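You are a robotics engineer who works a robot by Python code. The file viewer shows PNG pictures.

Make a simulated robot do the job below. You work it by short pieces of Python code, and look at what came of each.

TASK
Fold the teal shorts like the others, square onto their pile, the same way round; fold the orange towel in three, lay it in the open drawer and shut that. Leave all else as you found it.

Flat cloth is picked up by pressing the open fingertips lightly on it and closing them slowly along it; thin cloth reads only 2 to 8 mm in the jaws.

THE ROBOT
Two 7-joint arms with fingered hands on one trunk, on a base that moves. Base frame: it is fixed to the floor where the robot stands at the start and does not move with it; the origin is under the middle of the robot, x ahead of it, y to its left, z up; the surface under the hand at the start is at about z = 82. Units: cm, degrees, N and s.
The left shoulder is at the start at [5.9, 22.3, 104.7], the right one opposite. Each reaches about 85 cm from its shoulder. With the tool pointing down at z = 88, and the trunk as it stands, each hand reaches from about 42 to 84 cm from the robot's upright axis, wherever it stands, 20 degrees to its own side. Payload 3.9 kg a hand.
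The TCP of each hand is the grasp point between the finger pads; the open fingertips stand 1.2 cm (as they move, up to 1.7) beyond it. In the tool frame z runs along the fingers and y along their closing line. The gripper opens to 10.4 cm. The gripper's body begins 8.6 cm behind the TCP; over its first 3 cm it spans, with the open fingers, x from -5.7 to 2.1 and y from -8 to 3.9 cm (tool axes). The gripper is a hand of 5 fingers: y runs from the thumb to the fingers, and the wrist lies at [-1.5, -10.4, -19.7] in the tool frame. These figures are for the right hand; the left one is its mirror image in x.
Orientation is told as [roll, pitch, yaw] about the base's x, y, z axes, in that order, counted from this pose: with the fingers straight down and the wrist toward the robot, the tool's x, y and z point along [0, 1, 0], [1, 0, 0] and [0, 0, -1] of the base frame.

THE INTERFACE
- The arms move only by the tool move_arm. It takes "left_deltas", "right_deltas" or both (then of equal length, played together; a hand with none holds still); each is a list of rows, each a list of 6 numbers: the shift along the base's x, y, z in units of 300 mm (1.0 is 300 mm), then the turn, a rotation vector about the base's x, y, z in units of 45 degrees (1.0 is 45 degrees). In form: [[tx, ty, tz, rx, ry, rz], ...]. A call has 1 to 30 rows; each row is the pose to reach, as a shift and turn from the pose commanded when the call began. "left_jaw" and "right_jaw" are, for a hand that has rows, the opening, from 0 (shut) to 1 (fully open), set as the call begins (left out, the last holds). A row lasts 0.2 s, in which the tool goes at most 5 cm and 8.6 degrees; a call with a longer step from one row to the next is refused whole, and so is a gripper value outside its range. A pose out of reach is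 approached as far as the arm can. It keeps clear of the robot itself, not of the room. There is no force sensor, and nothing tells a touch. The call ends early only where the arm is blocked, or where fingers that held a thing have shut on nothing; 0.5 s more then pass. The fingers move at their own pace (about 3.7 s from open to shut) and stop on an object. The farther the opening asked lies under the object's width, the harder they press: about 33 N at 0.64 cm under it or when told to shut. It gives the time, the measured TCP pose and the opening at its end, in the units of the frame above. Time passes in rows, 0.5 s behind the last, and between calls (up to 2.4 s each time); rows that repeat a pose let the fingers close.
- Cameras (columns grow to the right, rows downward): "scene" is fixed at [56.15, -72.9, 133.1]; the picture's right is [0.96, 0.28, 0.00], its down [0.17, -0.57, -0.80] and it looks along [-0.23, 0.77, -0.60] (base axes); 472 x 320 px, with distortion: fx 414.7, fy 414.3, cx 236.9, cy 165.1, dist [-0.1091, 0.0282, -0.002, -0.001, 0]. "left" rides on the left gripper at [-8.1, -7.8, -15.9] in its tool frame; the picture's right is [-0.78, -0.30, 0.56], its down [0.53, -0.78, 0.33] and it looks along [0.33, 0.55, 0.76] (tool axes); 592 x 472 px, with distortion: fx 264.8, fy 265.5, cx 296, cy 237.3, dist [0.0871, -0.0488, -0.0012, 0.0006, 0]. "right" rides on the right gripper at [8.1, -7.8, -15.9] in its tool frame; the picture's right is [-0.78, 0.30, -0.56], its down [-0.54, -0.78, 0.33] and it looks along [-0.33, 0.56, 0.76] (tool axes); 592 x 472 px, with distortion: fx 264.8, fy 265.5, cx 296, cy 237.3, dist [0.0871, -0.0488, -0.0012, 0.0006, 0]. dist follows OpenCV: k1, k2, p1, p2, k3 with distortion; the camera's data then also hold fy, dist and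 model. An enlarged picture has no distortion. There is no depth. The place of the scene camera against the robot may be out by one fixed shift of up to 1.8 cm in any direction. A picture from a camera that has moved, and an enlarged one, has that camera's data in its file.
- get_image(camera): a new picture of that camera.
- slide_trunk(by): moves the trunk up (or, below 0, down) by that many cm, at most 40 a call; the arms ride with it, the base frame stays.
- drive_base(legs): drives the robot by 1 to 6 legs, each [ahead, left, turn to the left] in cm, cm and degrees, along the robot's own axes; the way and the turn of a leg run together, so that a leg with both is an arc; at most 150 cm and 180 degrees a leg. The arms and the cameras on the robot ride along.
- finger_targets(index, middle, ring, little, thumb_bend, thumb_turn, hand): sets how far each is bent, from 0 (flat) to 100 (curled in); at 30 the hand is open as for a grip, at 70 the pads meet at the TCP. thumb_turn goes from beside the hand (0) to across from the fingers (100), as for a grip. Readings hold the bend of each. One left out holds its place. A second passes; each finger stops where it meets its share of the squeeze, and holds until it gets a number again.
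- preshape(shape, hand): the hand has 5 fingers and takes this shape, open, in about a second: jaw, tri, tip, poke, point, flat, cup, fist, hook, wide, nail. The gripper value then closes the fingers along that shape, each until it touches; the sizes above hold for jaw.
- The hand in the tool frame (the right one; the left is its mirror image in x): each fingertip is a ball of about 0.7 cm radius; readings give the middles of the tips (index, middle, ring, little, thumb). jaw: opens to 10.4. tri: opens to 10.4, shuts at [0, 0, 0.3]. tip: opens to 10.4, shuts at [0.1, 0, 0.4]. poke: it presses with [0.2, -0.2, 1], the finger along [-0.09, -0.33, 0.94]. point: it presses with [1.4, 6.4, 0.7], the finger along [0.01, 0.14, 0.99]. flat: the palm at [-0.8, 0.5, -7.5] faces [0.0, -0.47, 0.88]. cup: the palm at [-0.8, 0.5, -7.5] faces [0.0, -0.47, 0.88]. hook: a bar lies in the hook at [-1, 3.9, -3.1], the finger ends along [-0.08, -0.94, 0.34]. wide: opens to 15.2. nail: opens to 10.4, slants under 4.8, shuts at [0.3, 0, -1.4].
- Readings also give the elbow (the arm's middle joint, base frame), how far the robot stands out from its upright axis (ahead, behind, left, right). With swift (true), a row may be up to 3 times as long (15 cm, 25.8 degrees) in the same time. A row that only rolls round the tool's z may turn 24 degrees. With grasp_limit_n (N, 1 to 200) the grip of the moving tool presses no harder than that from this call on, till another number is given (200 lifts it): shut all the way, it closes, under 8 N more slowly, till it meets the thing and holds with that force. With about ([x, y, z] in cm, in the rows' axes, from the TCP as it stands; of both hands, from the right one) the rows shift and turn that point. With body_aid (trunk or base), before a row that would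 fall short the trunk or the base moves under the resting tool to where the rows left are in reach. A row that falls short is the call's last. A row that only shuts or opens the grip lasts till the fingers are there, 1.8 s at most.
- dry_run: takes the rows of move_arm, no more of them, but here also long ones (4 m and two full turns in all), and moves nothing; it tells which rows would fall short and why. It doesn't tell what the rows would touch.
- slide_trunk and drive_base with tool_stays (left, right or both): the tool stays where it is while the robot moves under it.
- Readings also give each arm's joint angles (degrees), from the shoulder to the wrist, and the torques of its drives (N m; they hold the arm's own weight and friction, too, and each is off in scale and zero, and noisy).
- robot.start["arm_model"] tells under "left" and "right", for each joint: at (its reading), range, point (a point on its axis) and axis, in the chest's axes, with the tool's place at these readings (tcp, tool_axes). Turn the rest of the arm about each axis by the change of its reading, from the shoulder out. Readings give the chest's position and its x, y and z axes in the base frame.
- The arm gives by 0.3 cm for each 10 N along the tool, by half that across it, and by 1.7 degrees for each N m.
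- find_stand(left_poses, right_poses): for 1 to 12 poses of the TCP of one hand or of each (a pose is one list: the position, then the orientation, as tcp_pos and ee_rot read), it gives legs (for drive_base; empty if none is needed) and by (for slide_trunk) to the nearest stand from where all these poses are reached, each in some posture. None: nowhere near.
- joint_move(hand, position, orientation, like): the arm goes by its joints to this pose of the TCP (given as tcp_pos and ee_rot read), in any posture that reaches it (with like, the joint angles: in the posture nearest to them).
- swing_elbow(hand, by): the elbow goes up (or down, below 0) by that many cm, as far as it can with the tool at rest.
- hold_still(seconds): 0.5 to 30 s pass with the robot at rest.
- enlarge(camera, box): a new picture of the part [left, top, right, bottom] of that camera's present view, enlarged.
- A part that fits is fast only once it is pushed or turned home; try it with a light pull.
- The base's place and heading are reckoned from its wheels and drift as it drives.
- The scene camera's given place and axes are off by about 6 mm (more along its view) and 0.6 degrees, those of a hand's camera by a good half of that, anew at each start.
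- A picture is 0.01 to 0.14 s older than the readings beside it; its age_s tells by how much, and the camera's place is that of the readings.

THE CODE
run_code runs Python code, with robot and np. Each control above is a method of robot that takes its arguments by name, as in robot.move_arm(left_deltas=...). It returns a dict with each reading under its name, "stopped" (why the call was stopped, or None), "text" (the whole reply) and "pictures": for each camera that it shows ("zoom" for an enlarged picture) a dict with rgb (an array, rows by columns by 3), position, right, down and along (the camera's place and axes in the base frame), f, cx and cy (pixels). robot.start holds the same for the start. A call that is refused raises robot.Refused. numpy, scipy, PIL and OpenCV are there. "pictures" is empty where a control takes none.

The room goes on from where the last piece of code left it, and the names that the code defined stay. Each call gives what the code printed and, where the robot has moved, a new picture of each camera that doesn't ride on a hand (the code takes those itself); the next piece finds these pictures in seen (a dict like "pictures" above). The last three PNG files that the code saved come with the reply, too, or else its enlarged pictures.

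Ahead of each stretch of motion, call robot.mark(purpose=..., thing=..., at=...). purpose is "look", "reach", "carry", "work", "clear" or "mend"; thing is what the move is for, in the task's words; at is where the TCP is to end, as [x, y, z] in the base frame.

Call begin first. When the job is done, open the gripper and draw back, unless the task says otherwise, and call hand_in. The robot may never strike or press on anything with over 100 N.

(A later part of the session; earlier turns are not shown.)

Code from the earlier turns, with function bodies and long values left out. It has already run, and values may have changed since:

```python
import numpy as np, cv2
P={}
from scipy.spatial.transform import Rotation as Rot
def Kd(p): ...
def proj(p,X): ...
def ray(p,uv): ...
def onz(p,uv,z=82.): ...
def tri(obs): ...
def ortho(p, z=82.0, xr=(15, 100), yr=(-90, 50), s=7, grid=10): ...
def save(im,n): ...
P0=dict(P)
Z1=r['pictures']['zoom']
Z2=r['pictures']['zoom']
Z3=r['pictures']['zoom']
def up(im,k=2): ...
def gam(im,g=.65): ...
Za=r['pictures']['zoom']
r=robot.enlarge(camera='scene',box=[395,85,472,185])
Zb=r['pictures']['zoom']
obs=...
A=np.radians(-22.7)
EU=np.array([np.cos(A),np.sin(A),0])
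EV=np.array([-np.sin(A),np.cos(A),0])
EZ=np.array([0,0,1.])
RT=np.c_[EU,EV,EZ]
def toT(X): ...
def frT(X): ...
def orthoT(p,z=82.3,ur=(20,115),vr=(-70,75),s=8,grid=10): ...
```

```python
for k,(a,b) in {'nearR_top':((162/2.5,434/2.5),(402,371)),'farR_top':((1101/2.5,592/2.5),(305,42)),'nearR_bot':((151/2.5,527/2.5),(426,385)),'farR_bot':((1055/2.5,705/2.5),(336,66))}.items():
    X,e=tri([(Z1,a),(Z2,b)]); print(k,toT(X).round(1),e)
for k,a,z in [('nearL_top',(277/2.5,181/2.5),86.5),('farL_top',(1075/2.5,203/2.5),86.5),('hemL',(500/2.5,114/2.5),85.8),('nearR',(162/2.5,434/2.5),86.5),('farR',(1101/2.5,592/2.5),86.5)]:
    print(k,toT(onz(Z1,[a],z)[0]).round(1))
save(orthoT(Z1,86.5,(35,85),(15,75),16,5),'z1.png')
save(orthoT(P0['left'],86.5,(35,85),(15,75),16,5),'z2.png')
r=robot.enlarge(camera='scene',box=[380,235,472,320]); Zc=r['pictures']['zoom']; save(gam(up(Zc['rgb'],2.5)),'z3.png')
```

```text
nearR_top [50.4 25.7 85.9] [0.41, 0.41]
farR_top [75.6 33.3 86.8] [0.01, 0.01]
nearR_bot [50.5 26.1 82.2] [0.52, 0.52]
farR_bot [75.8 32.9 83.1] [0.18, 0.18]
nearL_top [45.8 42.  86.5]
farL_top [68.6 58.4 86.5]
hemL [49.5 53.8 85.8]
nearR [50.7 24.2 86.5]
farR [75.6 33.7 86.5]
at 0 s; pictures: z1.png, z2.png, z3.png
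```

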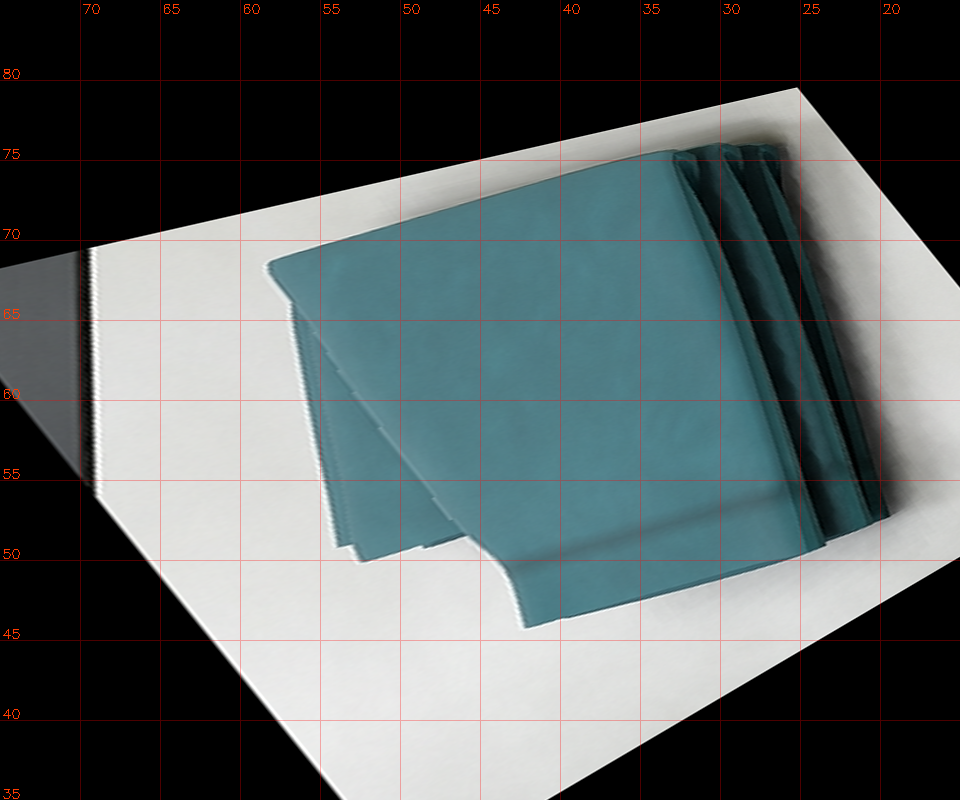

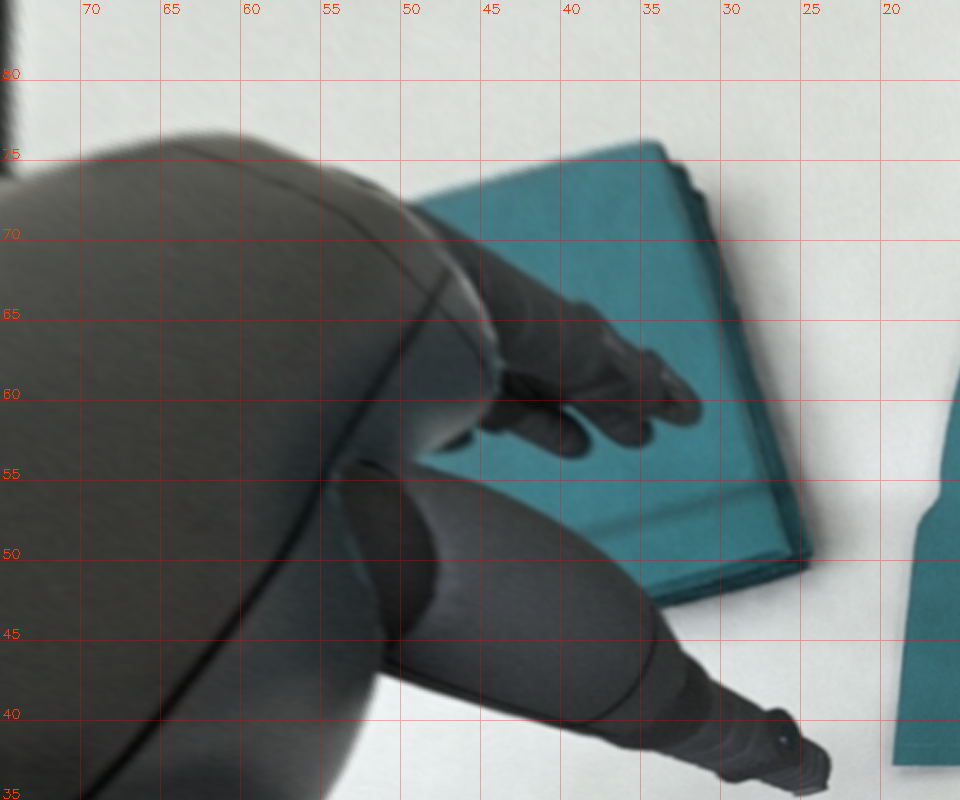

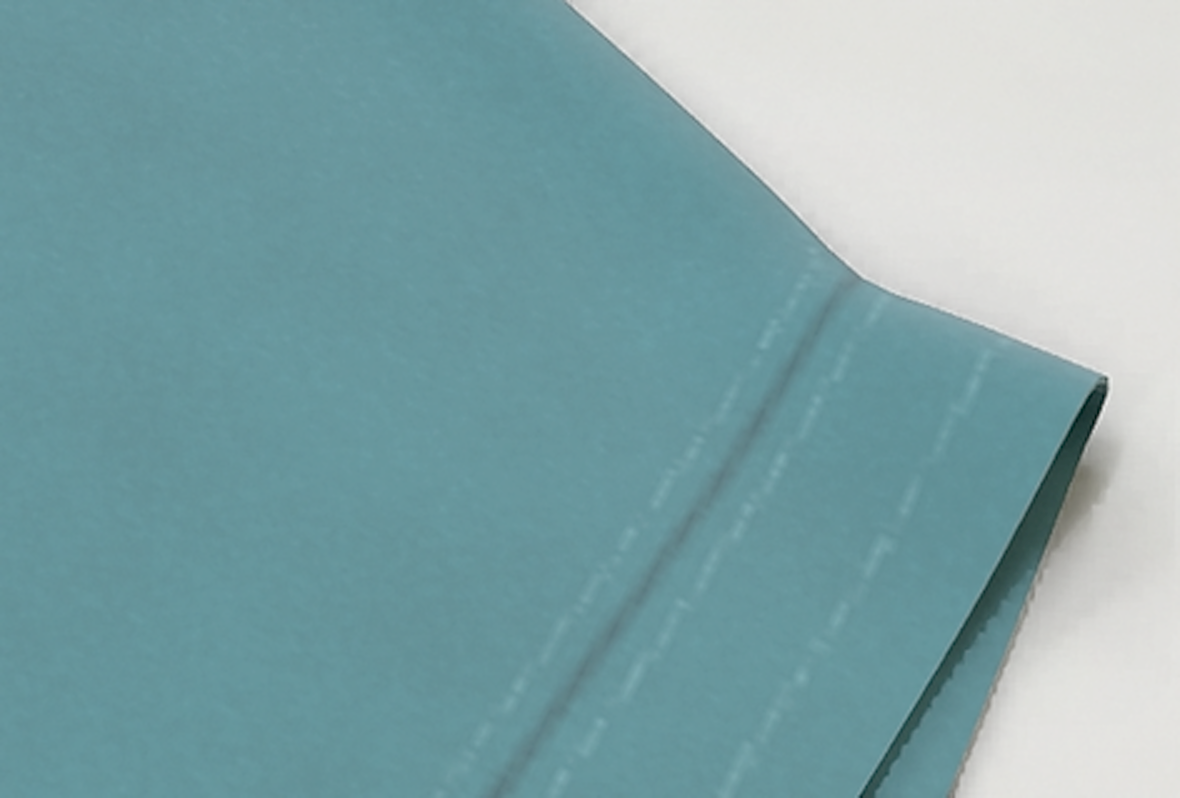

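```python
from scipy.optimize import least_squares
AM=robot.start['arm_model']
R0=np.array([[0,1,0],[1,0,0],[0,0,-1.]]).T  # columns tool x,y,z
def rpy2R(r): return Rot.from_euler('xyz',r,degrees=True).as_matrix()@R0
def R2rpy(R): return Rot.from_matrix(R@R0.T).as_euler('xyz',degrees=True)
def rod(a,t):
    K=np.array([[0,-a[2],a[1]],[a[2],0,-a[0]],[-a[1],a[0],0]]); return np.eye(3)+np.sin(t)*K+(1-np.cos(t))*K@K
for h in AM:
    m=AM[h]; m['A']=np.array(m['axis']); m['A']/=np.linalg.norm(m['A'],axis=1,keepdims=True); m['P']=np.array(m['point']); m['q0']=np.array(m['at']); m['rng']=np.array(m['range'])
def fk(h,q):
    m=AM[h]; R=np.eye(3); t=np.zeros(3); pts=[]; axs=[]
    for i in range(7):
        pts.append(R@m['P'][i]+t); axs.append(R@m['A'][i])
        Ri=rod(m['A'][i],np.radians(q[i]-m['q0'][i])); t=t+R@(m['P'][i]-Ri@m['P'][i]); R=R@Ri
    return R@np.array(m['tcp'])+t, R@np.array(m['tool_axes']).T, np.array(pts), np.array(axs)
def ik(h,p,R,q0,it=60,margin=3):
    q=np.array(q0,float); lo=AM[h]['rng'][:,0]+margin; hi=AM[h]['rng'][:,1]-margin
    for k in range(it):
        pp,RR,pts,axs=fk(h,q); e=np.r_[p-pp,15*Rot.from_matrix(R@RR.T).as_rotvec()]
        if np.linalg.norm(e)<0.03: break
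        J=np.vstack([np.cross(axs,pp-pts).T,15*axs.T])
        free=np.ones(7)
        for _ in range(2):
            Jf=J*free; dq=np.degrees(Jf.T@np.linalg.solve(Jf@Jf.T+2*np.eye(6),e))
            blk=((q<=lo+1e-6)&(dq<0))|((q>=hi-1e-6)&(dq>0))
            if not blk.any(): break
            free[blk]=0
        s=np.abs(dq).max(); 
        if s>15: dq*=15/s
        q=np.clip(q+dq,lo,hi)
    return q,np.linalg.norm(e)
S=robot.start
def chest(r): return np.array(r['chest position']),np.array(r['chest axes']).T
cp,cR=chest(S)
for h in AM:
    p,R,pts,_=fk(h,S[h+'_joint angles']); print(h,cp+cR@p,R2rpy(cR@R),cp+cR@pts[3],S[h+'_elbow'], np.linalg.norm(pts[3]-pts[1]),np.linalg.norm(pts[5]-pts[3]))
r=robot.dry_run(left_deltas=[[1.0,0,-.65,0,0,0],[1.3,0,-.65,0,0,0],[1.6,0,-.65,0,0,0]]); print(r['text'])
r=robot.dry_run(left_deltas=[[1.0,0,-.65,0,0,-2]]); print(r['text']); print(r.keys())
```

```text
left [ 46.64820261  -0.54788273 104.36137154] [ 0.05022852 -0.04648352  0.0718011 ] [ 34.48787527  30.65947887 118.52620638] [34.5, 30.6, 118.5] 32.82137407468288 30.302397512997
right [ 37.04944267 -39.51850487 103.35293305] [-0.02719231 -0.00115767 -0.14945512] [ -0.93715201 -52.0105073  116.87737671] [-0.9, -52.0, 116.9] 32.819922362285205 30.298414170647753
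left hand would fall short: row 1, 2, 3 (row 1: the arm is stretched; short by 1.0 cm and 0.0 degrees; no clear posture reaches the last pose from here; it does with the base 20.0 cm ahead and 0.0 to the left and the trunk moved by -15.0; with body_aid the robot looks for a place from which the rows are in reach)
left fingertips at the last pose, as now bent (base frame): [[100.4, -1.3, 84.6], [100.5, 0.4, 84.5], [100.6, 2.1, 84.9], [100.3, 3.6, 86.8], [88.7, -0.7, 84.7]]
left hand would fall short: row 1 (row 1: the arm is stretched; short by 8.2 cm and 20.0 degrees; no clear posture reaches the last pose from here; it does with the base 20.0 cm ahead and 0.0 to the left; with body_aid the robot looks for a place from which the rows are in reach)
left fingertips at the last pose, as now bent (base frame): [[76.0, -6.5, 84.6], [77.7, -6.6, 84.5], [79.4, -6.7, 84.9], [80.9, -6.4, 86.8], [76.6, 5.2, 84.7]]
dict_keys(['stopped', 'text', 'left hand would fall short', 'left fingertips at the last pose, as now bent (base frame)', 'pictures'])
at 0 s; pictures: scene
```

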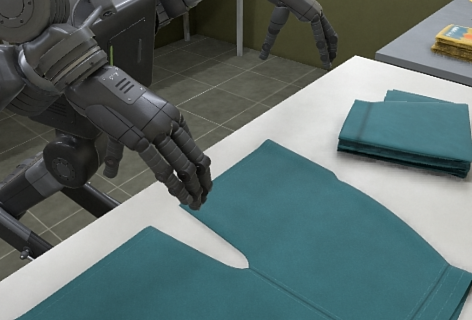

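```python
L0=np.array(S['left_tcp_pos'])
for x in [76,79,82,85,88,91,94]:
    d=(np.array([x,20,83.5])-L0)/30
    r=robot.dry_run(left_deltas=[[*d,0,0,0]]); print(x,r['left hand would fall short'][:260] if 'left hand would fall short' in r else r['text'][:100])
for x in [42,38,34,30,26]:
    d=(np.array([x,15,83.5])-L0)/30
    r=robot.dry_run(left_deltas=[[*d,0,0,0]]); print(x,r['left hand would fall short'][:260] if 'left hand would fall short' in r else r['text'][:100])
```

```text
76 every row is in reach
left fingertips at the last pose, as now bent (base frame): [[81.7, 19.5, 83.3
79 every row is in reach
left fingertips at the last pose, as now bent (base frame): [[84.7, 19.5, 83.3
82 row 1 (row 1: the arm is stretched; short by 3.2 cm and 0.0 degrees; the last pose is in reach with the trunk moved by -10.0 cm; with body_aid the robot looks for a place from which the rows are in reach)
85 row 1 (row 1: the arm is stretched; short by 7.0 cm and 0.0 degrees; the last pose is in reach with the trunk moved by -15.0 cm; with body_aid the robot looks for a place from which the rows are in reach)
88 row 1 (row 1: the arm is stretched; short by 10.7 cm and 0.0 degrees; no clear posture reaches the last pose from here; it does with the base 10.0 cm ahead and 0.0 to the left and the trunk moved by -15.0; with body_aid the robot looks for a place from which t
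91 row 1 (row 1: the arm is stretched; short by 14.2 cm and 0.0 degrees; no clear posture reaches the last pose from here; it does with the base 20.0 cm ahead and 0.0 to the left; with body_aid the robot looks for a place from which the rows are in reach)
94 row 1 (row 1: the arm is stretched; short by 17.7 cm and 0.0 degrees; no clear posture reaches the last pose from here; it does with the base 20.0 cm ahead and 0.0 to the left; with body_aid the robot looks for a place from which the rows are in reach)
42 every row is in reach
left fingertips at the last pose, as now bent (base frame): [[47.7, 14.5, 83.3
38 row 1 (row 1: joint 4 at its end (1 is at the shoulder); short by 2.2 cm and 0.0 degrees; the last pose is in reach with the trunk moved by 5.0 cm; with body_aid the robot looks for a place from which the rows are in reach)
34 row 1 (row 1: joint 4 at its end (1 is at the shoulder); short by 7.4 cm and 0.0 degrees; the last pose is in reach with the trunk moved by 10.0 cm; with body_aid the robot looks for a place from which the rows are in reach)
30 row 1 (row 1: joint 4 at its end (1 is at the shoulder); short by 11.1 cm and 0.0 degrees; the last pose is in reach with the trunk moved by 15.0 cm; with body_aid the robot looks for a place from which the rows are in reach)
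26 row 1 (row 1: joint 4 at its end (1 is at the shoulder); short by 14.2 cm and 0.0 degrees; the last pose is in reach with the trunk moved by 20.0 cm; with body_aid the robot looks for a place from which the rows are in reach)
at 0 s; pictures: scene
```

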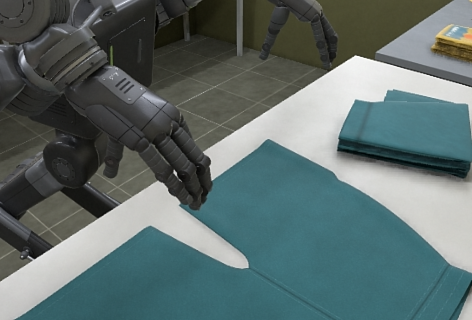

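```python
def Rz(d): return Rot.from_euler('z',d,degrees=True).as_matrix()
def Ry(d): return Rot.from_euler('y',d,degrees=True).as_matrix()
def Rx(d): return Rot.from_euler('x',d,degrees=True).as_matrix()
CP=np.array([2.05,0,105.35]); CR=Ry(9.9)
def chestT(st,dz=0): # stand (u,v,heading) in table frame
    return np.array([st[0],st[1],dz])+Rz(st[2])@CP, Rz(st[2])@CR
def HR(yaw,lean=0,tilt=0): # table frame; lean>0: fingers point away (+u); tilt>0: fingers point to the left(+v)
    return Rx(tilt)@Ry(-lean)@Rz(yaw)@R0
def track(h,st,poses,q,dz=0,n=6):
    c,R=chestT(st,dz); out=[]
    for p,Rh in poses:
        pc=R.T@(np.array(p,float)-c); Rc=R.T@Rh
        p0,Rq,_,_=fk(h,q); rv=Rot.from_matrix(Rc@Rq.T).as_rotvec()
        for k in range(1,n+1):
            q,e=ik(h,p0+(pc-p0)*k/n,Rot.from_rotvec(rv*k/n).as_matrix()@Rq,q,it=15 if k<n else 60)
        pp,RR,pts,_=fk(h,q); out.append((q.copy(),e,c+pts@R.T,c+R@pp))
    return out
qL=np.array(S['left_joint angles']); qR=np.array(S['right_joint angles'])
for st in [(0,-8,-25),(3,-8,-25),(3,-12,-25),(3,-15,-20),(4,-15,-15),(3,-5,-32)]:
  for lean in (20,30):
    Lp=[((82,-29.5,83.4),HR(-90,lean)),((82,-12,97),HR(-90,lean,-10)),((82,5,85),HR(-90,lean,-20))]
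    Rp=[((41,-41,83.4),HR(90,10)),((41,-12,103),HR(90,10,-10)),((41,17,85),HR(90,10,-20))]
    a=track('left',st,Lp,qL); b=track('right',st,Rp,qR)
    print(st,lean,'L',[(round(e,1),round(q[3])) for q,e,_,_ in a],'R',[(round(e,1),round(q[3])) for q,e,_,_ in b])
for yy in (0,5,10,13): 
    d=ray(P0['scene'],[(152,85)])[0]; t=(yy-P0['scene']['position'][1])/d[1]; print(yy,(P0['scene']['position']+t*d).round(1))
```

```text
(0, -8, -25) 20 L [(np.float64(3.6), 5), (np.float64(0.0), 5), (np.float64(0.0), 5)] R [(np.float64(0.0), 89), (np.float64(13.3), 114), (np.float64(41.3), 128)]
(0, -8, -25) 30 L [(np.float64(1.5), 5), (np.float64(1.9), 5), (np.float64(1.8), 5)] R [(np.float64(0.0), 89), (np.float64(13.3), 114), (np.float64(41.3), 128)]
(3, -8, -25) 20 L [(np.float64(4.8), 12), (np.float64(0.0), 43), (np.float64(0.0), 43)] R [(np.float64(0.0), 96), (np.float64(12.7), 115), (np.float64(34.2), 137)]
(3, -8, -25) 30 L [(np.float64(0.0), 20), (np.float64(0.0), 59), (np.float64(0.0), 58)] R [(np.float64(0.0), 96), (np.float64(12.7), 115), (np.float64(34.2), 137)]
(3, -12, -25) 20 L [(np.float64(0.5), 7), (np.float64(0.0), 45), (np.float64(0.0), 37)] R [(np.float64(0.0), 100), (np.float64(15.4), 117), (np.float64(41.1), 134)]
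(3, -12, -25) 30 L [(np.float64(0.0), 37), (np.float64(0.0), 61), (np.float64(0.0), 54)] R [(np.float64(0.0), 100), (np.float64(15.4), 117), (np.float64(41.1), 134)]
(3, -15, -20) 20 L [(np.float64(1.0), 5), (np.float64(1.1), 5), (np.float64(0.0), 5)] R [(np.float64(0.0), 108), (np.float64(16.0), 116), (np.float64(42.6), 131)]
(3, -15, -20) 30 L [(np.float64(0.0), 31), (np.float64(0.0), 55), (np.float64(0.0), 44)] R [(np.float64(0.0), 108), (np.float64(16.0), 116), (np.float64(42.6), 131)]
(4, -15, -15) 20 L [(np.float64(7.2), 10), (np.float64(0.0), 30), (np.float64(0.2), 7)] R [(np.float64(0.0), 114), (np.float64(0.0), 98), (np.float64(12.7), 78)]
(4, -15, -15) 30 L [(np.float64(0.0), 18), (np.float64(0.0), 51), (np.float64(0.0), 42)] R [(np.float64(0.0), 114), (np.float64(0.0), 98), (np.float64(12.7), 78)]
(3, -5, -32) 20 L [(np.float64(0.7), 7), (np.float64(0.0), 53), (np.float64(0.0), 54)] R [(np.float64(0.6), 87), (np.float64(13.3), 116), (np.float64(37.6), 137)]
(3, -5, -32) 30 L [(np.float64(0.0), 34), (np.float64(0.0), 66), (np.float64(0.0), 67)] R [(np.float64(0.6), 87), (np.float64(13.3), 116), (np.float64(37.6), 137)]
0 [15.7  0.  94.2]
5 [12.9  5.  91.5]
10 [10.1 10.  88.8]
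13 [ 8.5 13.  87.2]
at 0 s; pictures: none, as the robot has not moved
```

```python
CUR={h:(np.array(S[h+'_tcp_pos']),rpy2R(S[h+'_ee_rot'])) for h in AM}
def rowsto(h,poses,cur=None):
    p0,Rc=(cur or CUR)[h]
    return [[*((np.array(p)-p0)/30),*(np.degrees(Rot.from_matrix(R@Rc.T).as_rotvec())/45)] for p,R in poses]
def rel(st,poses):
    M=Rz(-st[2]); return [(M@(np.array(p,float)-[st[0],st[1],0]),M@R) for p,R in poses]
def dry(st,Lp=None,Rp=None,n=230):
    kw={}
    if Lp: kw['left_deltas']=rowsto('left',rel(st,Lp))
    if Rp: kw['right_deltas']=rowsto('right',rel(st,Rp))
    r=robot.dry_run(**kw)
    return ' | '.join(l[:n] for l in r['text'].split('\n') if 'fingertips' not in l)
def sols(h,st,p,Rh,N=40,dz=0,seed=0):
    c,R=chestT(st,dz); pc=R.T@(np.array(p,float)-c); Rc=R.T@Rh; rng=np.random.default_rng(seed); out=[]
    for i in range(N):
        q,e=ik(h,pc,Rc,rng.uniform(AM[h]['rng'][:,0],AM[h]['rng'][:,1]))
        if e<.1:
            pts=fk(h,q)[2]; out.append((q,c+R@pts[3],np.minimum(q-AM[h]['rng'][:,0],AM[h]['rng'][:,1]-q).min()))
    return sorted(out,key=lambda o:-o[2])
st=(3,-10,-25)
for p,Rh in [((41,-41,83.4),HR(90,10)),((41,-12,103),HR(90,10,-10)),((41,17,85),HR(90,10,-20)),((41,17,85),HR(90,25,0))]:
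    print(p)
    for q,el,m in sols('right',st,p,Rh)[:5]: print('   ',q.round(),el.round(),round(m))
```

```text
(41, -41, 83.4)
    [ 99.  47. -92.  98. 121. -65. -75.] [ 11. -63. 104.] 43
    [ 76.  43. -60.  98. 104. -82. -68.] [ 11. -61.  96.] 33
    [ 117.   44. -117.   98.  -42.   54.   95.] [ 12. -62. 111.] 30
    [ 67.  37. -46.  98.  97. -91. -66.] [ 12. -59.  91.] 24
    [ 123.   41. -126.   98.  146.  -50.  -91.] [ 12. -61. 114.] 18
(41, -12, 103)
    [138.   5. -96.  92. -45.  59. 143.] [ 22. -44. 125.] 28
    [138.   5. -96.  92. 136. -59. -37.] [ 22. -44. 125.] 28
    [112.   1. -67.  92. 105. -84. -22.] [ 29. -45. 112.] 24
    [110.  -0. -65.  92. 103. -86. -22.] [ 29. -44. 111.] 23
    [ 164.   -5. -126.   92.    4.   48.  108.] [ 15. -35. 133.] 6
(41, 17, 85)
(41, 17, 85)
at 0 s; pictures: none, as the robot has not moved
```

```python
import time
def ana(h,pc,Rc,nsw=36):
    # analytic-ish reach test: sweep the swivel by null-space seeds
    pass
m=AM['right']
for h in AM:
    m=AM[h]; p,R,pts,axs=fk(h,m['q0']); print(h,'wrist in tool',(R.T@(pts[5]-p)).round(2),'axis7',(R.T@axs[6]).round(3))
    p,R,pts,axs=fk(h,np.zeros(7)); print(pts.round(1)); print(axs.round(2)); print(R.round(2))
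```

```text
left wrist in tool [  1.5  -10.44 -19.72] axis7 [-0.    -0.602 -0.799]
[[  3.9  15.5   0. ]
 [  3.9  22.5   0. ]
 [  3.9  22.5  -9.8]
 [  5.9  22.4 -32.7]
 [  3.9  22.4 -42.4]
 [  4.   22.4 -63. ]
 [  4.   22.4 -68.5]]
[[-0. -1.  0.]
 [ 1. -0.  0.]
 [-0.  0.  1.]
 [-0. -1.  0.]
 [-0.  0.  1.]
 [-0. -1.  0.]
 [-0.  0.  1.]]
[[ 0.   0.8 -0.6]
 [ 1.  -0.  -0. ]
 [-0.  -0.6 -0.8]]
right wrist in tool [ -1.5  -10.45 -19.72] axis7 [-0.     0.602  0.799]
[[  3.9 -15.2   0.1]
 [  3.9 -22.1   0.1]
 [  3.9 -22.1  -9.7]
 [  5.9 -22.2 -32.7]
 [  3.9 -22.2 -42.3]
 [  3.9 -22.2 -62.9]
 [  4.  -22.2 -68.4]]
[[-0. -1.  0.]
 [-1.  0. -0.]
 [ 0. -0. -1.]
 [-0. -1.  0.]
 [ 0. -0. -1.]
 [-0. -1.  0.]
 [ 0. -0. -1.]]
[[ 0.   0.8 -0.6]
 [ 1.  -0.  -0. ]
 [-0.  -0.6 -0.8]]
at 0 s; pictures: none, as the robot has not moved
```

```python
import warnings; warnings.filterwarnings('ignore')
G={}
for h in AM:
    p,R,pts,axs=fk(h,np.zeros(7)); G[h]=dict(S=pts[1],E=pts[3]-pts[1],W=pts[5]-pts[1],R=R,w=R.T@(pts[5]-p),s=1 if h=='left' else -1)
PSI=np.radians(np.arange(0,360,6.))
def aik(h,pc,Rc):
    g=G[h]; w=pc+Rc@g['w']-g['S']; d=np.linalg.norm(w)
    q4s=np.linspace(7,150,287); E=g['E']; F=g['W']-E
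    c,s=np.cos(np.radians(-q4s)),np.sin(np.radians(-q4s))
    ds=np.sqrt((E[0]+c*F[0]+s*F[2])**2+(E[2]-s*F[0]+c*F[2])**2)
    if d>ds[0] or d<ds[-1]: return None,d
    q4=np.interp(-d,-ds,q4s); R4=Ry(-q4); w0=E+R4@F
    a=w0/np.linalg.norm(w0); b=w/d; ax=np.cross(a,b); Ra=Rot.from_rotvec(ax/np.linalg.norm(ax)*np.arctan2(np.linalg.norm(ax),a@b))
    Ru=Rot.from_rotvec(PSI[:,None]*b)*Ra; e=Ru.as_euler('YXZ',degrees=True)
    Rw=(Ru*Rot.from_matrix(R4)).inv()*Rot.from_matrix(Rc@g['R'].T); f=Rw.as_euler('ZYZ',degrees=True)
    wr=lambda x:(x+180)%360-180
    el=Ru.apply(E)+g['S']; out=[]
    for fl1 in (0,1):
        e1=e if not fl1 else np.c_[wr(e[:,0]+180),wr(180-e[:,1]),wr(e[:,2]+180)]
        for fl2 in (0,1):
            f1=f if not fl2 else np.c_[wr(f[:,0]+180),-f[:,1],wr(f[:,2]+180)]
            q=np.c_[-e1[:,0],g['s']*e1[:,1],g['s']*e1[:,2],np.full(len(e),q4),g['s']*f1[:,0],-f1[:,1],g['s']*f1[:,2]]
            mg=np.minimum(q-AM[h]['rng'][:,0],AM[h]['rng'][:,1]-q).min(1)
            out.append(np.c_[q,mg,el,np.full(len(e),fl1*2+fl2)])
    return np.vstack(out),d
def best(h,st,p,Rh,dz=0,branch=(0,),elz=93):
    c,R=chestT(st,dz); o,d=aik(h,R.T@(np.array(p,float)-c),R.T@Rh)
    if o is None: return -99,d,None
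    o[:,8:11]=c+o[:,8:11]@R.T
    o=o[np.isin(o[:,11],branch)&(o[:,10]>elz)]
    if not len(o): return -99,d,None
    b=o[o[:,7].argmax()]; return b[7],d,b
for h in AM:
    p,R,_,_=fk(h,AM[h]['q0']); o,d=aik(h,p,R); i=np.abs(o[:,:7]-AM[h]['q0']).sum(1).argmin(); print(o[i].round(),AM[h]['q0'])
print('cols v0=',list(range(-35,21,5)))
tests={'Lstart':('left',(82,-29.5,83.4),HR(-90,30)),'Lend':('left',(82,5,85),HR(-90,30,-20)),'Rstart':('right',(41,-41,83.4),HR(90,20)),'Rend':('right',(41,17,85),HR(90,20,-15)),'Rend0':('right',(41,17,85),HR(80,20,0))}
for k,(h,p,Rh) in tests.items():
    print(k)
    for hd in (-35,-25,-15,0,15):
        print('  ',hd,[int(best(h,(3,v0,hd),p,Rh)[0]) for v0 in range(-35,21,5)])
```

```text
[125.  18. -81. 104.  80. -97.  85.  18.  30.  31.  18.   0.] [125.08  18.16 -81.67 104.37  80.23 -97.16  84.83]
[ 47. 116. -13. 124. 106. -66.  27.  20.  -5. -52.  11.   2.] [ 47.3  115.7  -12.87 123.61 106.03 -66.38  27.27]
cols v0= [-35, -30, -25, -20, -15, -10, -5, 0, 5, 10, 15, 20]
Lstart
   -35 [63, 66, 69, 65, 59, 51, 39, 15, -99, -99, -99, -99]
   -25 [61, 59, 56, 50, 42, 28, -99, -99, -99, -99, -99, -99]
   -15 [46, 43, 37, 26, -99, -99, -99, -99, -99, -99, -99, -99]
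   0 [-99, -99, -99, -99, -99, -99, -99, -99, -99, -99, -99, -99]
   15 [-99, -99, -99, -99, -99, -99, -99, -99, -99, -99, -99, -99]
Lend
   -35 [-99, -99, 32, 41, 46, 48, 51, 55, 58, 66, 68, 64]
   -25 [-99, -99, 20, 38, 47, 51, 56, 60, 60, 58, 55, 49]
   -15 [-99, -99, -99, 17, 32, 40, 44, 45, 44, 41, 35, 23]
   0 [-99, -99, -99, -99, -99, -99, -99, -99, -99, -99, -99, -99]
   15 [-99, -99, -99, -99, -99, -99, -99, -99, -99, -99, -99, -99]
Rstart
   -35 [31, 36, 37, 39, 43, 48, 46, 42, 37, 33, 26, -99]
   -25 [28, 27, 28, 30, 33, 38, 44, 43, 38, 34, 29, 21]
   -15 [20, 19, 19, 21, 24, 29, 36, 43, 39, 36, 31, 25]
   0 [8, 6, 7, 10, 14, 19, 26, 34, 33, 30, 25, 22]
   15 [-3, -3, -2, 1, 7, 14, 21, 21, 20, 17, 13, 10]
Rend
   -35 [-99, -99, -99, -99, -56, -36, -25, -15, -6, 1, 10, 18]
   -25 [-99, -99, -99, -99, -39, -25, -15, -6, 2, 11, 20, 28]
   -15 [-99, -99, -99, -99, -26, -14, -5, 3, 12, 21, 30, 25]
   0 [-99, -99, -99, -20, -8, 1, 10, 19, 27, 25, 19, 13]
   15 [-99, -99, -12, 0, 10, 18, 26, 30, 22, 14, 7, 1]
Rend0
   -35 [-99, -99, -99, -47, -33, -23, -14, -5, 3, 11, 20, 28]
   -25 [-99, -99, -99, -36, -23, -14, -5, 3, 12, 21, 29, 26]
   -15 [-99, -99, -41, -24, -13, -4, 4, 13, 21, 27, 22, 18]
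   0 [-99, -99, -18, -7, 1, 10, 19, 27, 22, 15, 10, 6]
   15 [-99, -10, 0, 9, 18, 26, 28, 19, 11, 4, -1, -5]
at 0 s; pictures: none, as the robot has not moved
```

```python
LAST=S
def standT(r=None):
    r=r or LAST; x,y,hd=r['robot x, y, heading']; t=toT([x,y,0]); return np.array([t[0],t[1],hd+22.7])
def leg_to(st,frm=None):
    f=standT() if frm is None else np.array(frm,float); d=(Rz(-f[2])@[st[0]-f[0],st[1]-f[1],0])[:2]; th=np.radians(st[2]-f[2])
    if abs(th)>1e-4:
        V=np.array([[np.sin(th),-(1-np.cos(th))],[1-np.cos(th),np.sin(th)]])/th; d=np.linalg.solve(V,d)
    return [float(d[0]),float(d[1]),float(np.degrees(th))]
def sync(r,hands=('left','right')):
    for h in hands: CUR[h]=(np.array(r[h+'_tcp_pos']),rpy2R(r[h+'_ee_rot']))
def show(r,extra=()):
    print('t',r['time'],'stopped',r['stopped'],'stand',standT(r).round(1),'chest',r['chest position'],'out',r.get('stands out'))
    for h in ('left','right'):
        print(' ',h,'T',toT(r[h+'_tcp_pos']).round(2),'rot',r[h+'_ee_rot'],'w',r[h+'_grip_width'],'q',r[h+'_joint angles'],'elb',toT(r[h+'_elbow']).round())
        for k in extra: print('     ',k,r[h+'_'+k])
def pics(cs=('left','right'),k=2):
    for c in cs:
        P[c]=robot.get_image(camera=c)['pictures'][c]; save(up(P[c]['rgb'],k),c+'.png')
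robot.mark(purpose='reach',thing='teal shorts',at=list(map(float,frT([82,-29.5,83.4]))))
leg=leg_to((0,-5,-22),(0,0,22.8)); print(leg)
LAST=robot.drive_base(legs=[leg]); sync(LAST); show(LAST); print(LAST['text'])
pics()
```

```text
[-0.035811625354297334, -5.129554138055191, -44.8]
t 2.6 stopped None stand [ -0.3  -4.7 -23.3] chest [-0.55, -6.14, 105.35] out [54.0, 42.0, 36.0, 60.0]
  left T [ 42.72 -24.02 104.24] rot [0.1, 0.1, -45.8] w 10.37 q [125.1, 18.1, -81.7, 104.3, 80.2, -97.2, 84.7] elb [ 44.  10. 118.]
  right T [ 18.58 -55.95 103.23] rot [0.1, 0.1, -46.0] w 10.37 q [47.2, 115.7, -12.7, 123.6, 106.1, -66.4, 27.3] elb [-21. -52. 117.]
time: 2.6
left_tcp_pos: [30.14, -38.64, 104.24]
left_ee_rot: [0.1, 0.1, -45.8]
left_grip_width: 10.37
left_shape: jaw
left_bend: [30.0, 30.0, 30.0, 30.0, 30.0, 97.0]
left_fingertips: [[-0.57, 5.76, 0.23], [1.11, 5.9, 0.43], [2.83, 5.95, 0.05], [4.31, 5.64, -1.89], [0.11, -5.9, 0.15]]
left_joint angles: [125.1, 18.1, -81.7, 104.3, 80.2, -97.2, 84.7]
left_joint torques: [13.28, 0.33, 6.67, -2.51, -0.82, 0.01, -0.02]
left_elbow: [44.1, -8.0, 118.5]
right_tcp_pos: [-4.45, -58.79, 103.23]
right_ee_rot: [0.1, 0.1, -46.0]
right_grip_width: 10.37
right_shape: jaw
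right_bend: [30.0, 30.0, 30.0, 30.0, 30.0, 97.0]
right_fingertips: [[0.58, 5.81, 0.38], [-1.1, 5.89, 0.38], [-2.83, 5.92, -0.01], [-4.37, 5.67, -1.91], [0.03, -5.9, 0.21]]
right_joint angles: [47.2, 115.7, -12.7, 123.6, 106.1, -66.4, 27.3]
right_joint torques: [3.52, 9.61, 5.25, -3.28, -0.2, 0.6, 0.0]
right_elbow: [-39.9, -40.1, 116.9]
trunk travel left (down, up): [-17.2, 21.9]
robot x, y, heading: [-2.07, -4.28, -46.0]
stands out: [54.0, 42.0, 36.0, 60.0]
chest position: [-0.55, -6.14, 105.35]
chest axes: [[0.6859, -0.7071, -0.1721], [0.7179, 0.6961, 0.0014], [0.1188, -0.1245, 0.9851]]
at 3 s; pictures: scene, left.png, right.png
```

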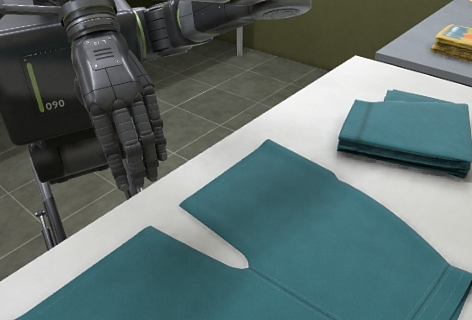

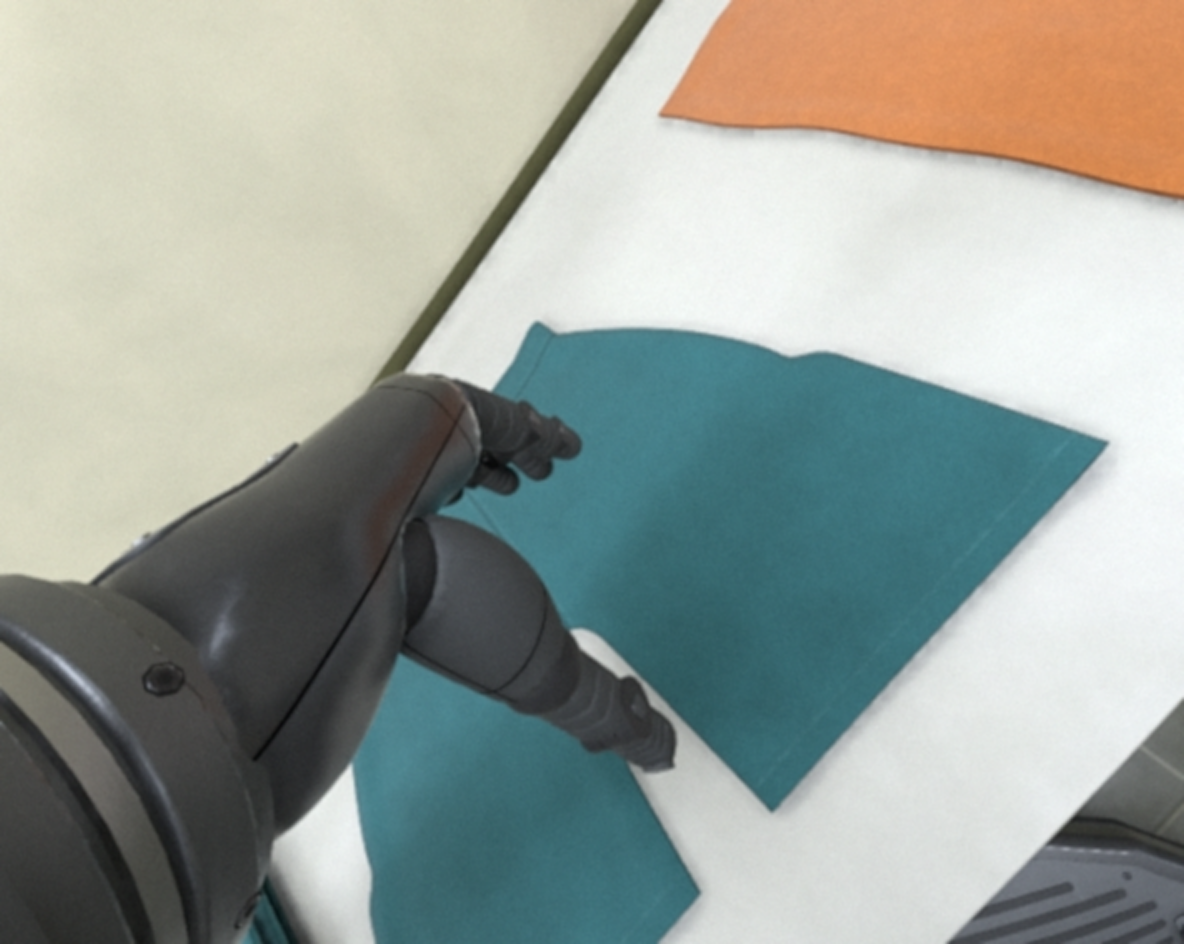

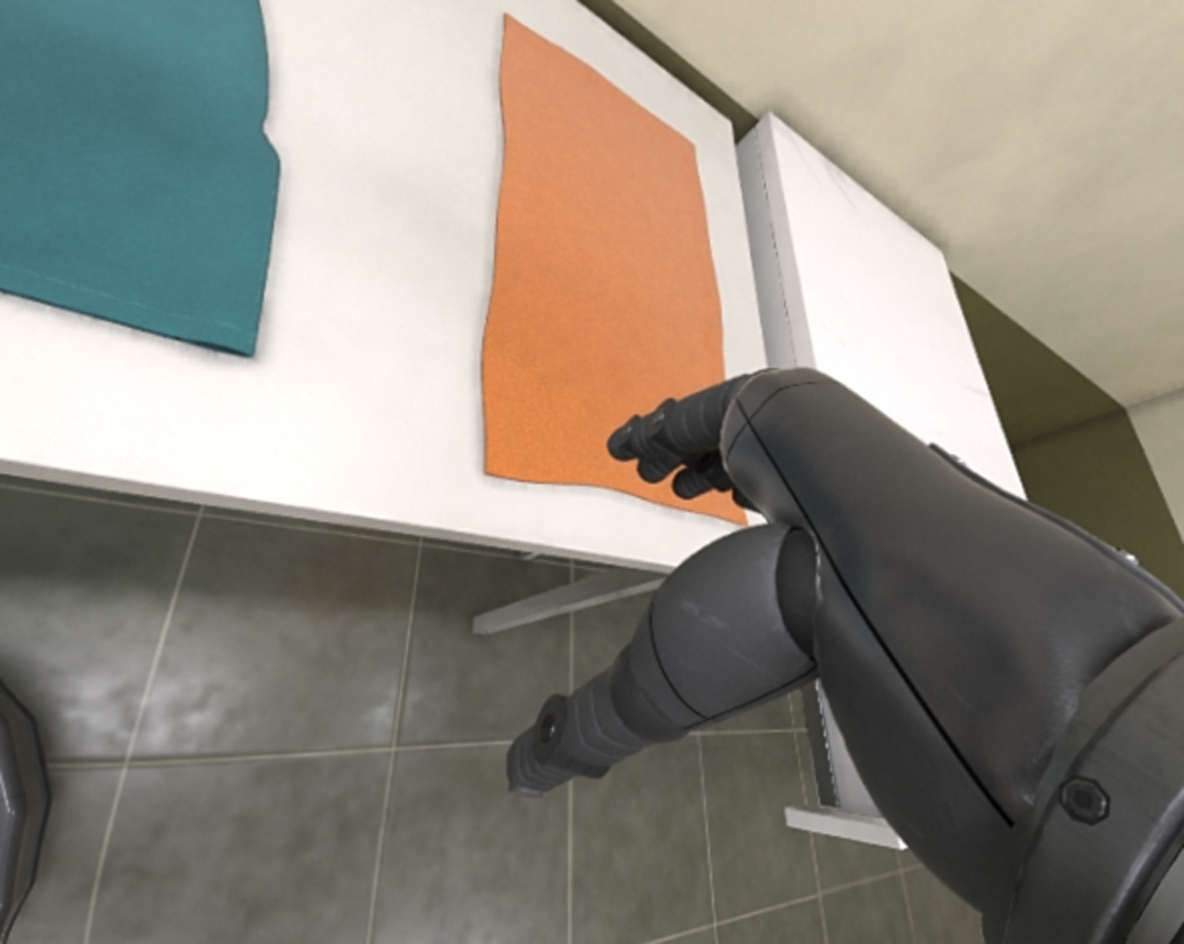

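```python
P1=dict(P)
save(orthoT(P['left'],82.6,(20,115),(-120,25)),'o_left.png')
save(orthoT(P['right'],82.6,(-15,115),(-175,-15),7),'o_right.png')
r=robot.enlarge(camera='right',box=[50,120,170,215]); Zh=r['pictures']['zoom']; save(gam(up(Zh['rgb'],2)),'z1.png')
for c,pts in {'left':{'hemRout':(1109,441),'hemRin':(773,811),'waistR':(536,321),'wbR':(555,333),'notch':(790,356),'hemLin':(700,892),'towFL':(659,116)},'right':{'hemRout':(253,356),'notch':(263,127),'towFL':(505,13),'towNL':(484,474),'towFR':(694,146),'towNR':(747,526)}}.items():
    for k,uv in pts.items(): print(c,k,toT(onz(P[c],[np.array(uv)/2-.25],82.6)[0]).round(1))
for k,a,b in [('hemRout',(1109,441),(253,356)),('notch',(790,356),(263,127)),('towFL',(659,116),(505,13))]:
    X,e=tri([(P['left'],np.array(a)/2-.25),(P['right'],np.array(b)/2-.25)]); print(k,toT(X).round(1),e)
X,e=tri([(P['left'],np.array((773,811))/2-.25),(P0['right'],obs['hemRin']['right'])]); print('hemRin',toT(X).round(1),e)
```

```text
left hemRout [ 36.1 -43.8  82.6]
left hemRin [ 36.9 -16.   82.6]
left waistR [ 84.7 -33.3  82.6]
left wbR [ 80.6 -33.3  82.6]
left notch [ 55.  -41.3  82.6]
left hemLin [37.2 -9.1 82.6]
left towFL [ 87.5 -59.6  82.6]
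right hemRout [ 35.8 -44.3  82.6]
right notch [ 55.2 -41.8  82.6]
right towFL [ 88.5 -60.8  82.6]
right towNL [ 30.7 -60.3  82.6]
right towFR [ 88.5 -91.   82.6]
right towNR [ 30.6 -90.6  82.6]
hemRout [ 36.3 -44.2  81.8] [0.04, 0.04]
notch [ 55.4 -41.6  82.2] [0.2, 0.2]
towFL [ 89.6 -60.9  81.6] [0.46, 0.46]
hemRin [ 36.7 -15.4  81.6] [0.43, 0.43]
at 3 s; pictures: o_left.png, o_right.png, z1.png
```

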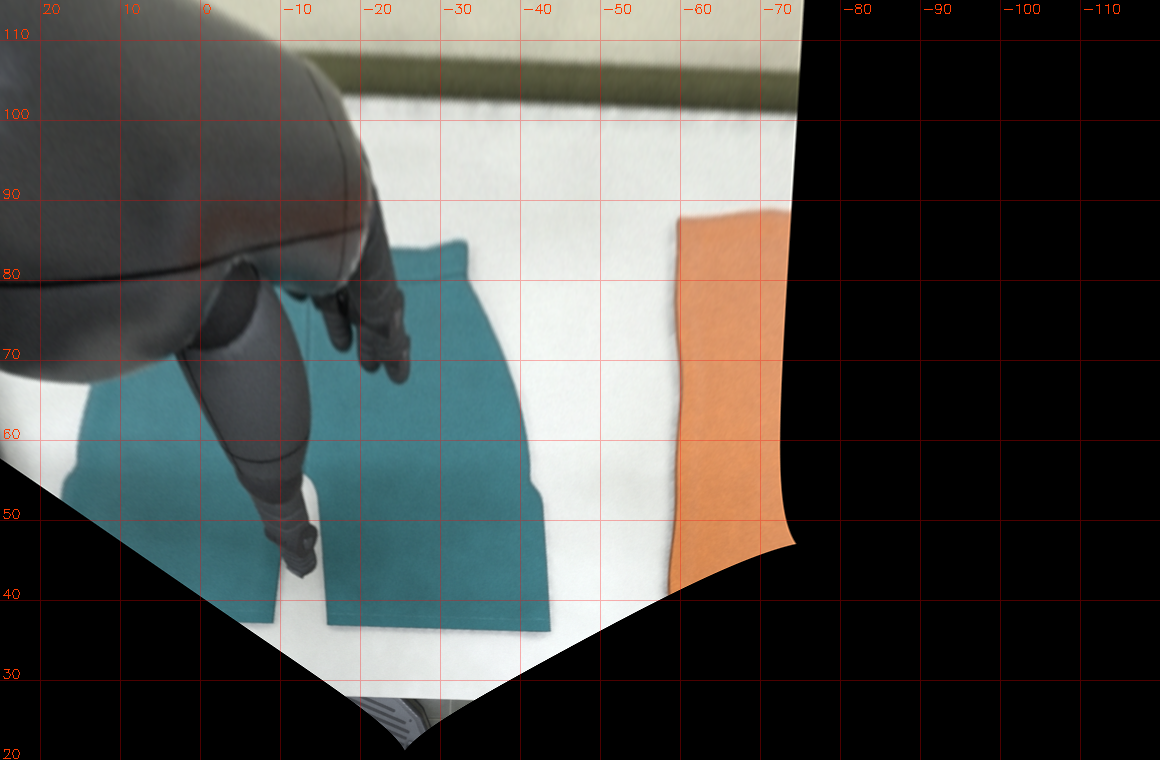

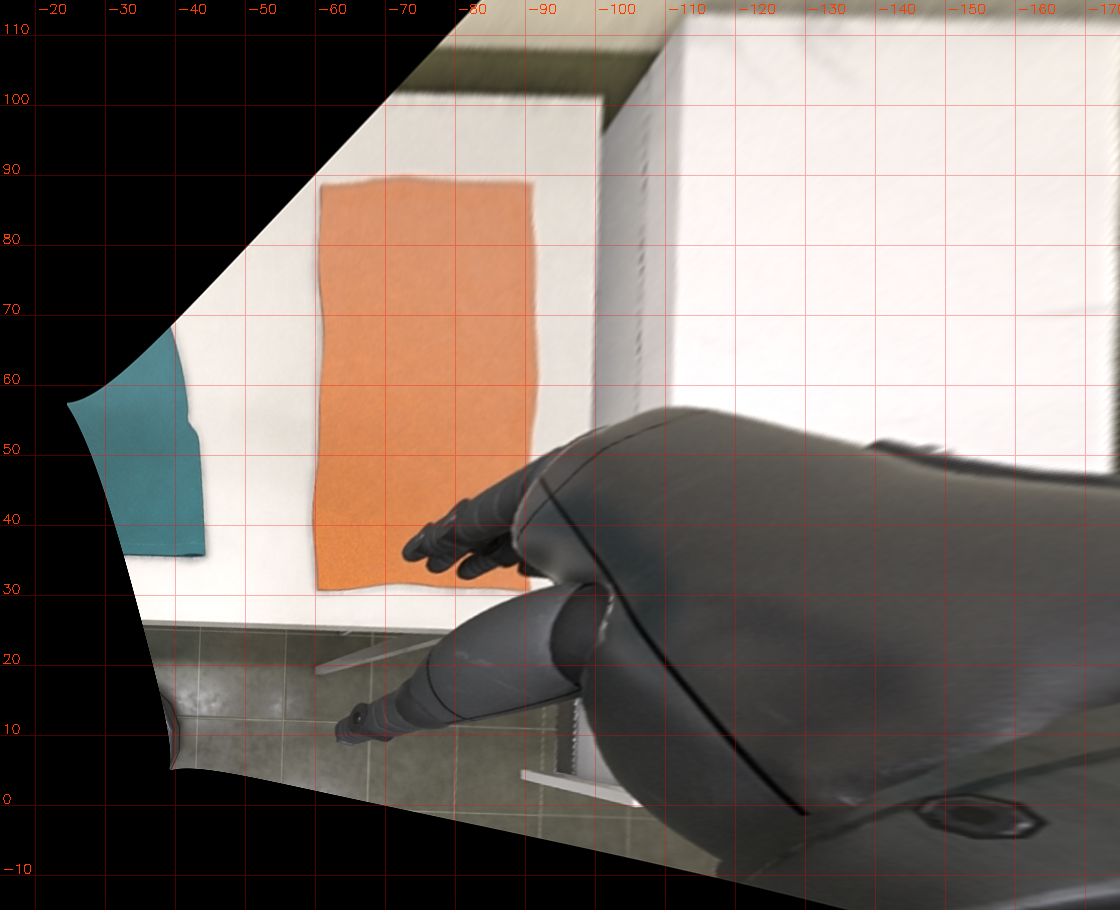

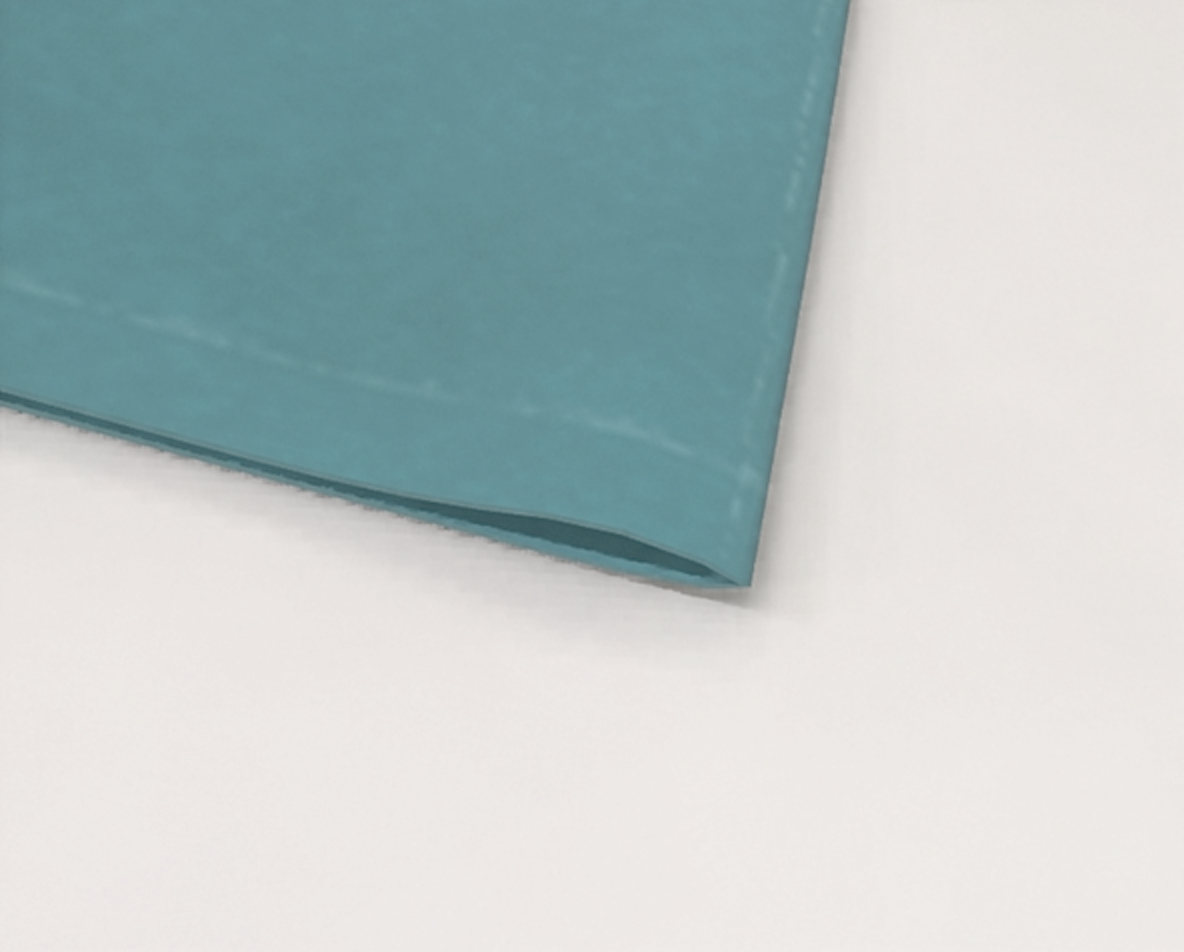

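```python
from scipy.interpolate import PchipInterpolator
def B(p,R): return (frT(p),RT@R)       # table pose -> base pose
def curT(h): return toT(CUR[h][0]),RT.T@CUR[h][1]
def curve(h,wps):
    # wps: table-frame poses; smooth curve from the commanded pose, parameter 0..len(wps)
    ps=[CUR[h][0]]+[B(*w)[0] for w in wps]; Rs=[CUR[h][1]]+[B(*w)[1] for w in wps]
    rv=[Rot.from_matrix(R@Rs[0].T).as_rotvec() for R in Rs]
    t=np.arange(len(ps)); fp=PchipInterpolator(t,np.array(ps)); fr=PchipInterpolator(t,np.array(rv))
    return lambda s:(fp(s),Rot.from_rotvec(fr(s)).as_matrix()@Rs[0])
def plan(L=None,R=None,step=4.0,dstep=7.5,n=None,hold=0,ease=True):
    W={h:w for h,w in (('left',L),('right',R)) if w}; m=len(next(iter(W.values()))); cs={h:curve(h,W[h]) for h in W}
    ss=np.linspace(0,m,60*m+1); cost=np.zeros(len(ss)-1)
    for h in W:
        Ps=[cs[h](s) for s in ss]
        dp=np.array([np.linalg.norm(a[0]-b[0]) for a,b in zip(Ps,Ps[1:])])/step
        dr=np.array([np.degrees(Rot.from_matrix(a[1]@b[1].T).magnitude()) for a,b in zip(Ps,Ps[1:])])/dstep
        cost=np.maximum(cost,np.maximum(dp,dr))
    cum=np.r_[0,np.cumsum(cost+1e-9)]
    N=n or max(1,int(np.ceil(cum[-1]))+(2 if ease and cum[-1]>2 else 0))
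    w=np.ones(N)
    if ease and N>=5: w[0]=w[-1]=.4; w[1]=w[-2]=.8
    sk=np.interp(np.cumsum(w)/w.sum()*cum[-1],cum,ss); sk[-1]=m
    return {h:[cs[h](s) for s in sk]+[cs[h](m)]*hold for h in W}
def dryp(pl):
    N=len(next(iter(pl.values()))); idx=np.unique(np.linspace(0,N-1,min(N,30)).round().astype(int))
    r=robot.dry_run(**{h+'_deltas':rowsto(h,[pl[h][i] for i in idx]) for h in pl}); print(N,'rows;',' | '.join(l[:420] for l in r['text'].split('\n') if 'fingertips' not in l)); return r
def run(pl,lj=None,rj=None,quiet=False,extra=(),**kw):
    global LAST
    N=len(next(iter(pl.values())))
    for i in range(0,N,30):
        a={h+'_deltas':[[float(x) for x in row] for row in rowsto(h,pl[h][i:i+30])] for h in pl}
        if i==0:
            if lj is not None: a['left_jaw']=lj
            if rj is not None: a['right_jaw']=rj
        LAST=robot.move_arm(**a,**kw)
        if LAST['stopped']: print(LAST['text']); sync(LAST,list(pl)); break
        for h in pl: CUR[h]=pl[h][i:i+30][-1]
    if not quiet: show(LAST,extra)
    for h in pl:
        e=np.array(LAST[h+'_tcp_pos'])-CUR[h][0]
        if not quiet or np.linalg.norm(e)>.5: print('  err',h,toT(e).round(2))
    return LAST
def mark(p,t,at): robot.mark(purpose=p,thing=t,at=[float(x) for x in frT(at)])
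leg=leg_to((3,-14,-23.3)); leg[2]=0; print(leg)
LAST=robot.drive_base(legs=[leg]); sync(LAST); show(LAST)
pl=plan(L=[((82,-31,88),HR(-90,30))],R=[((41,-42,88),HR(90,15))]); dryp(pl)
pl=plan(L=[((82,-31,88),HR(-90,30)),((82,-31,83),HR(-90,30))],R=[((41,-42,88),HR(90,15)),((41,-42,83),HR(90,15))]); dryp(pl)
pics()
```

```text
[6.652144661311467, -7.2094416188488095, 0]
t 4.4 stopped None stand [  3.3 -14.2 -23.3] chest [-1.15, -15.85, 105.35] out [54.0, 42.0, 36.0, 60.0]
  left T [ 45.9  -33.21 104.27] rot [0.1, 0.1, -45.9] w 10.37 q [125.1, 18.2, -81.7, 104.3, 80.3, -97.2, 84.7] elb [ 47.   0. 118.]
  right T [ 21.75 -65.13 103.26] rot [0.1, 0.0, -46.0] w 10.37 q [47.2, 115.7, -12.6, 123.6, 106.1, -66.5, 27.4] elb [-18. -62. 117.]
18 rows; every row is in reach
19 rows; every row is in reach
at 4 s; pictures: scene, left.png, right.png
```

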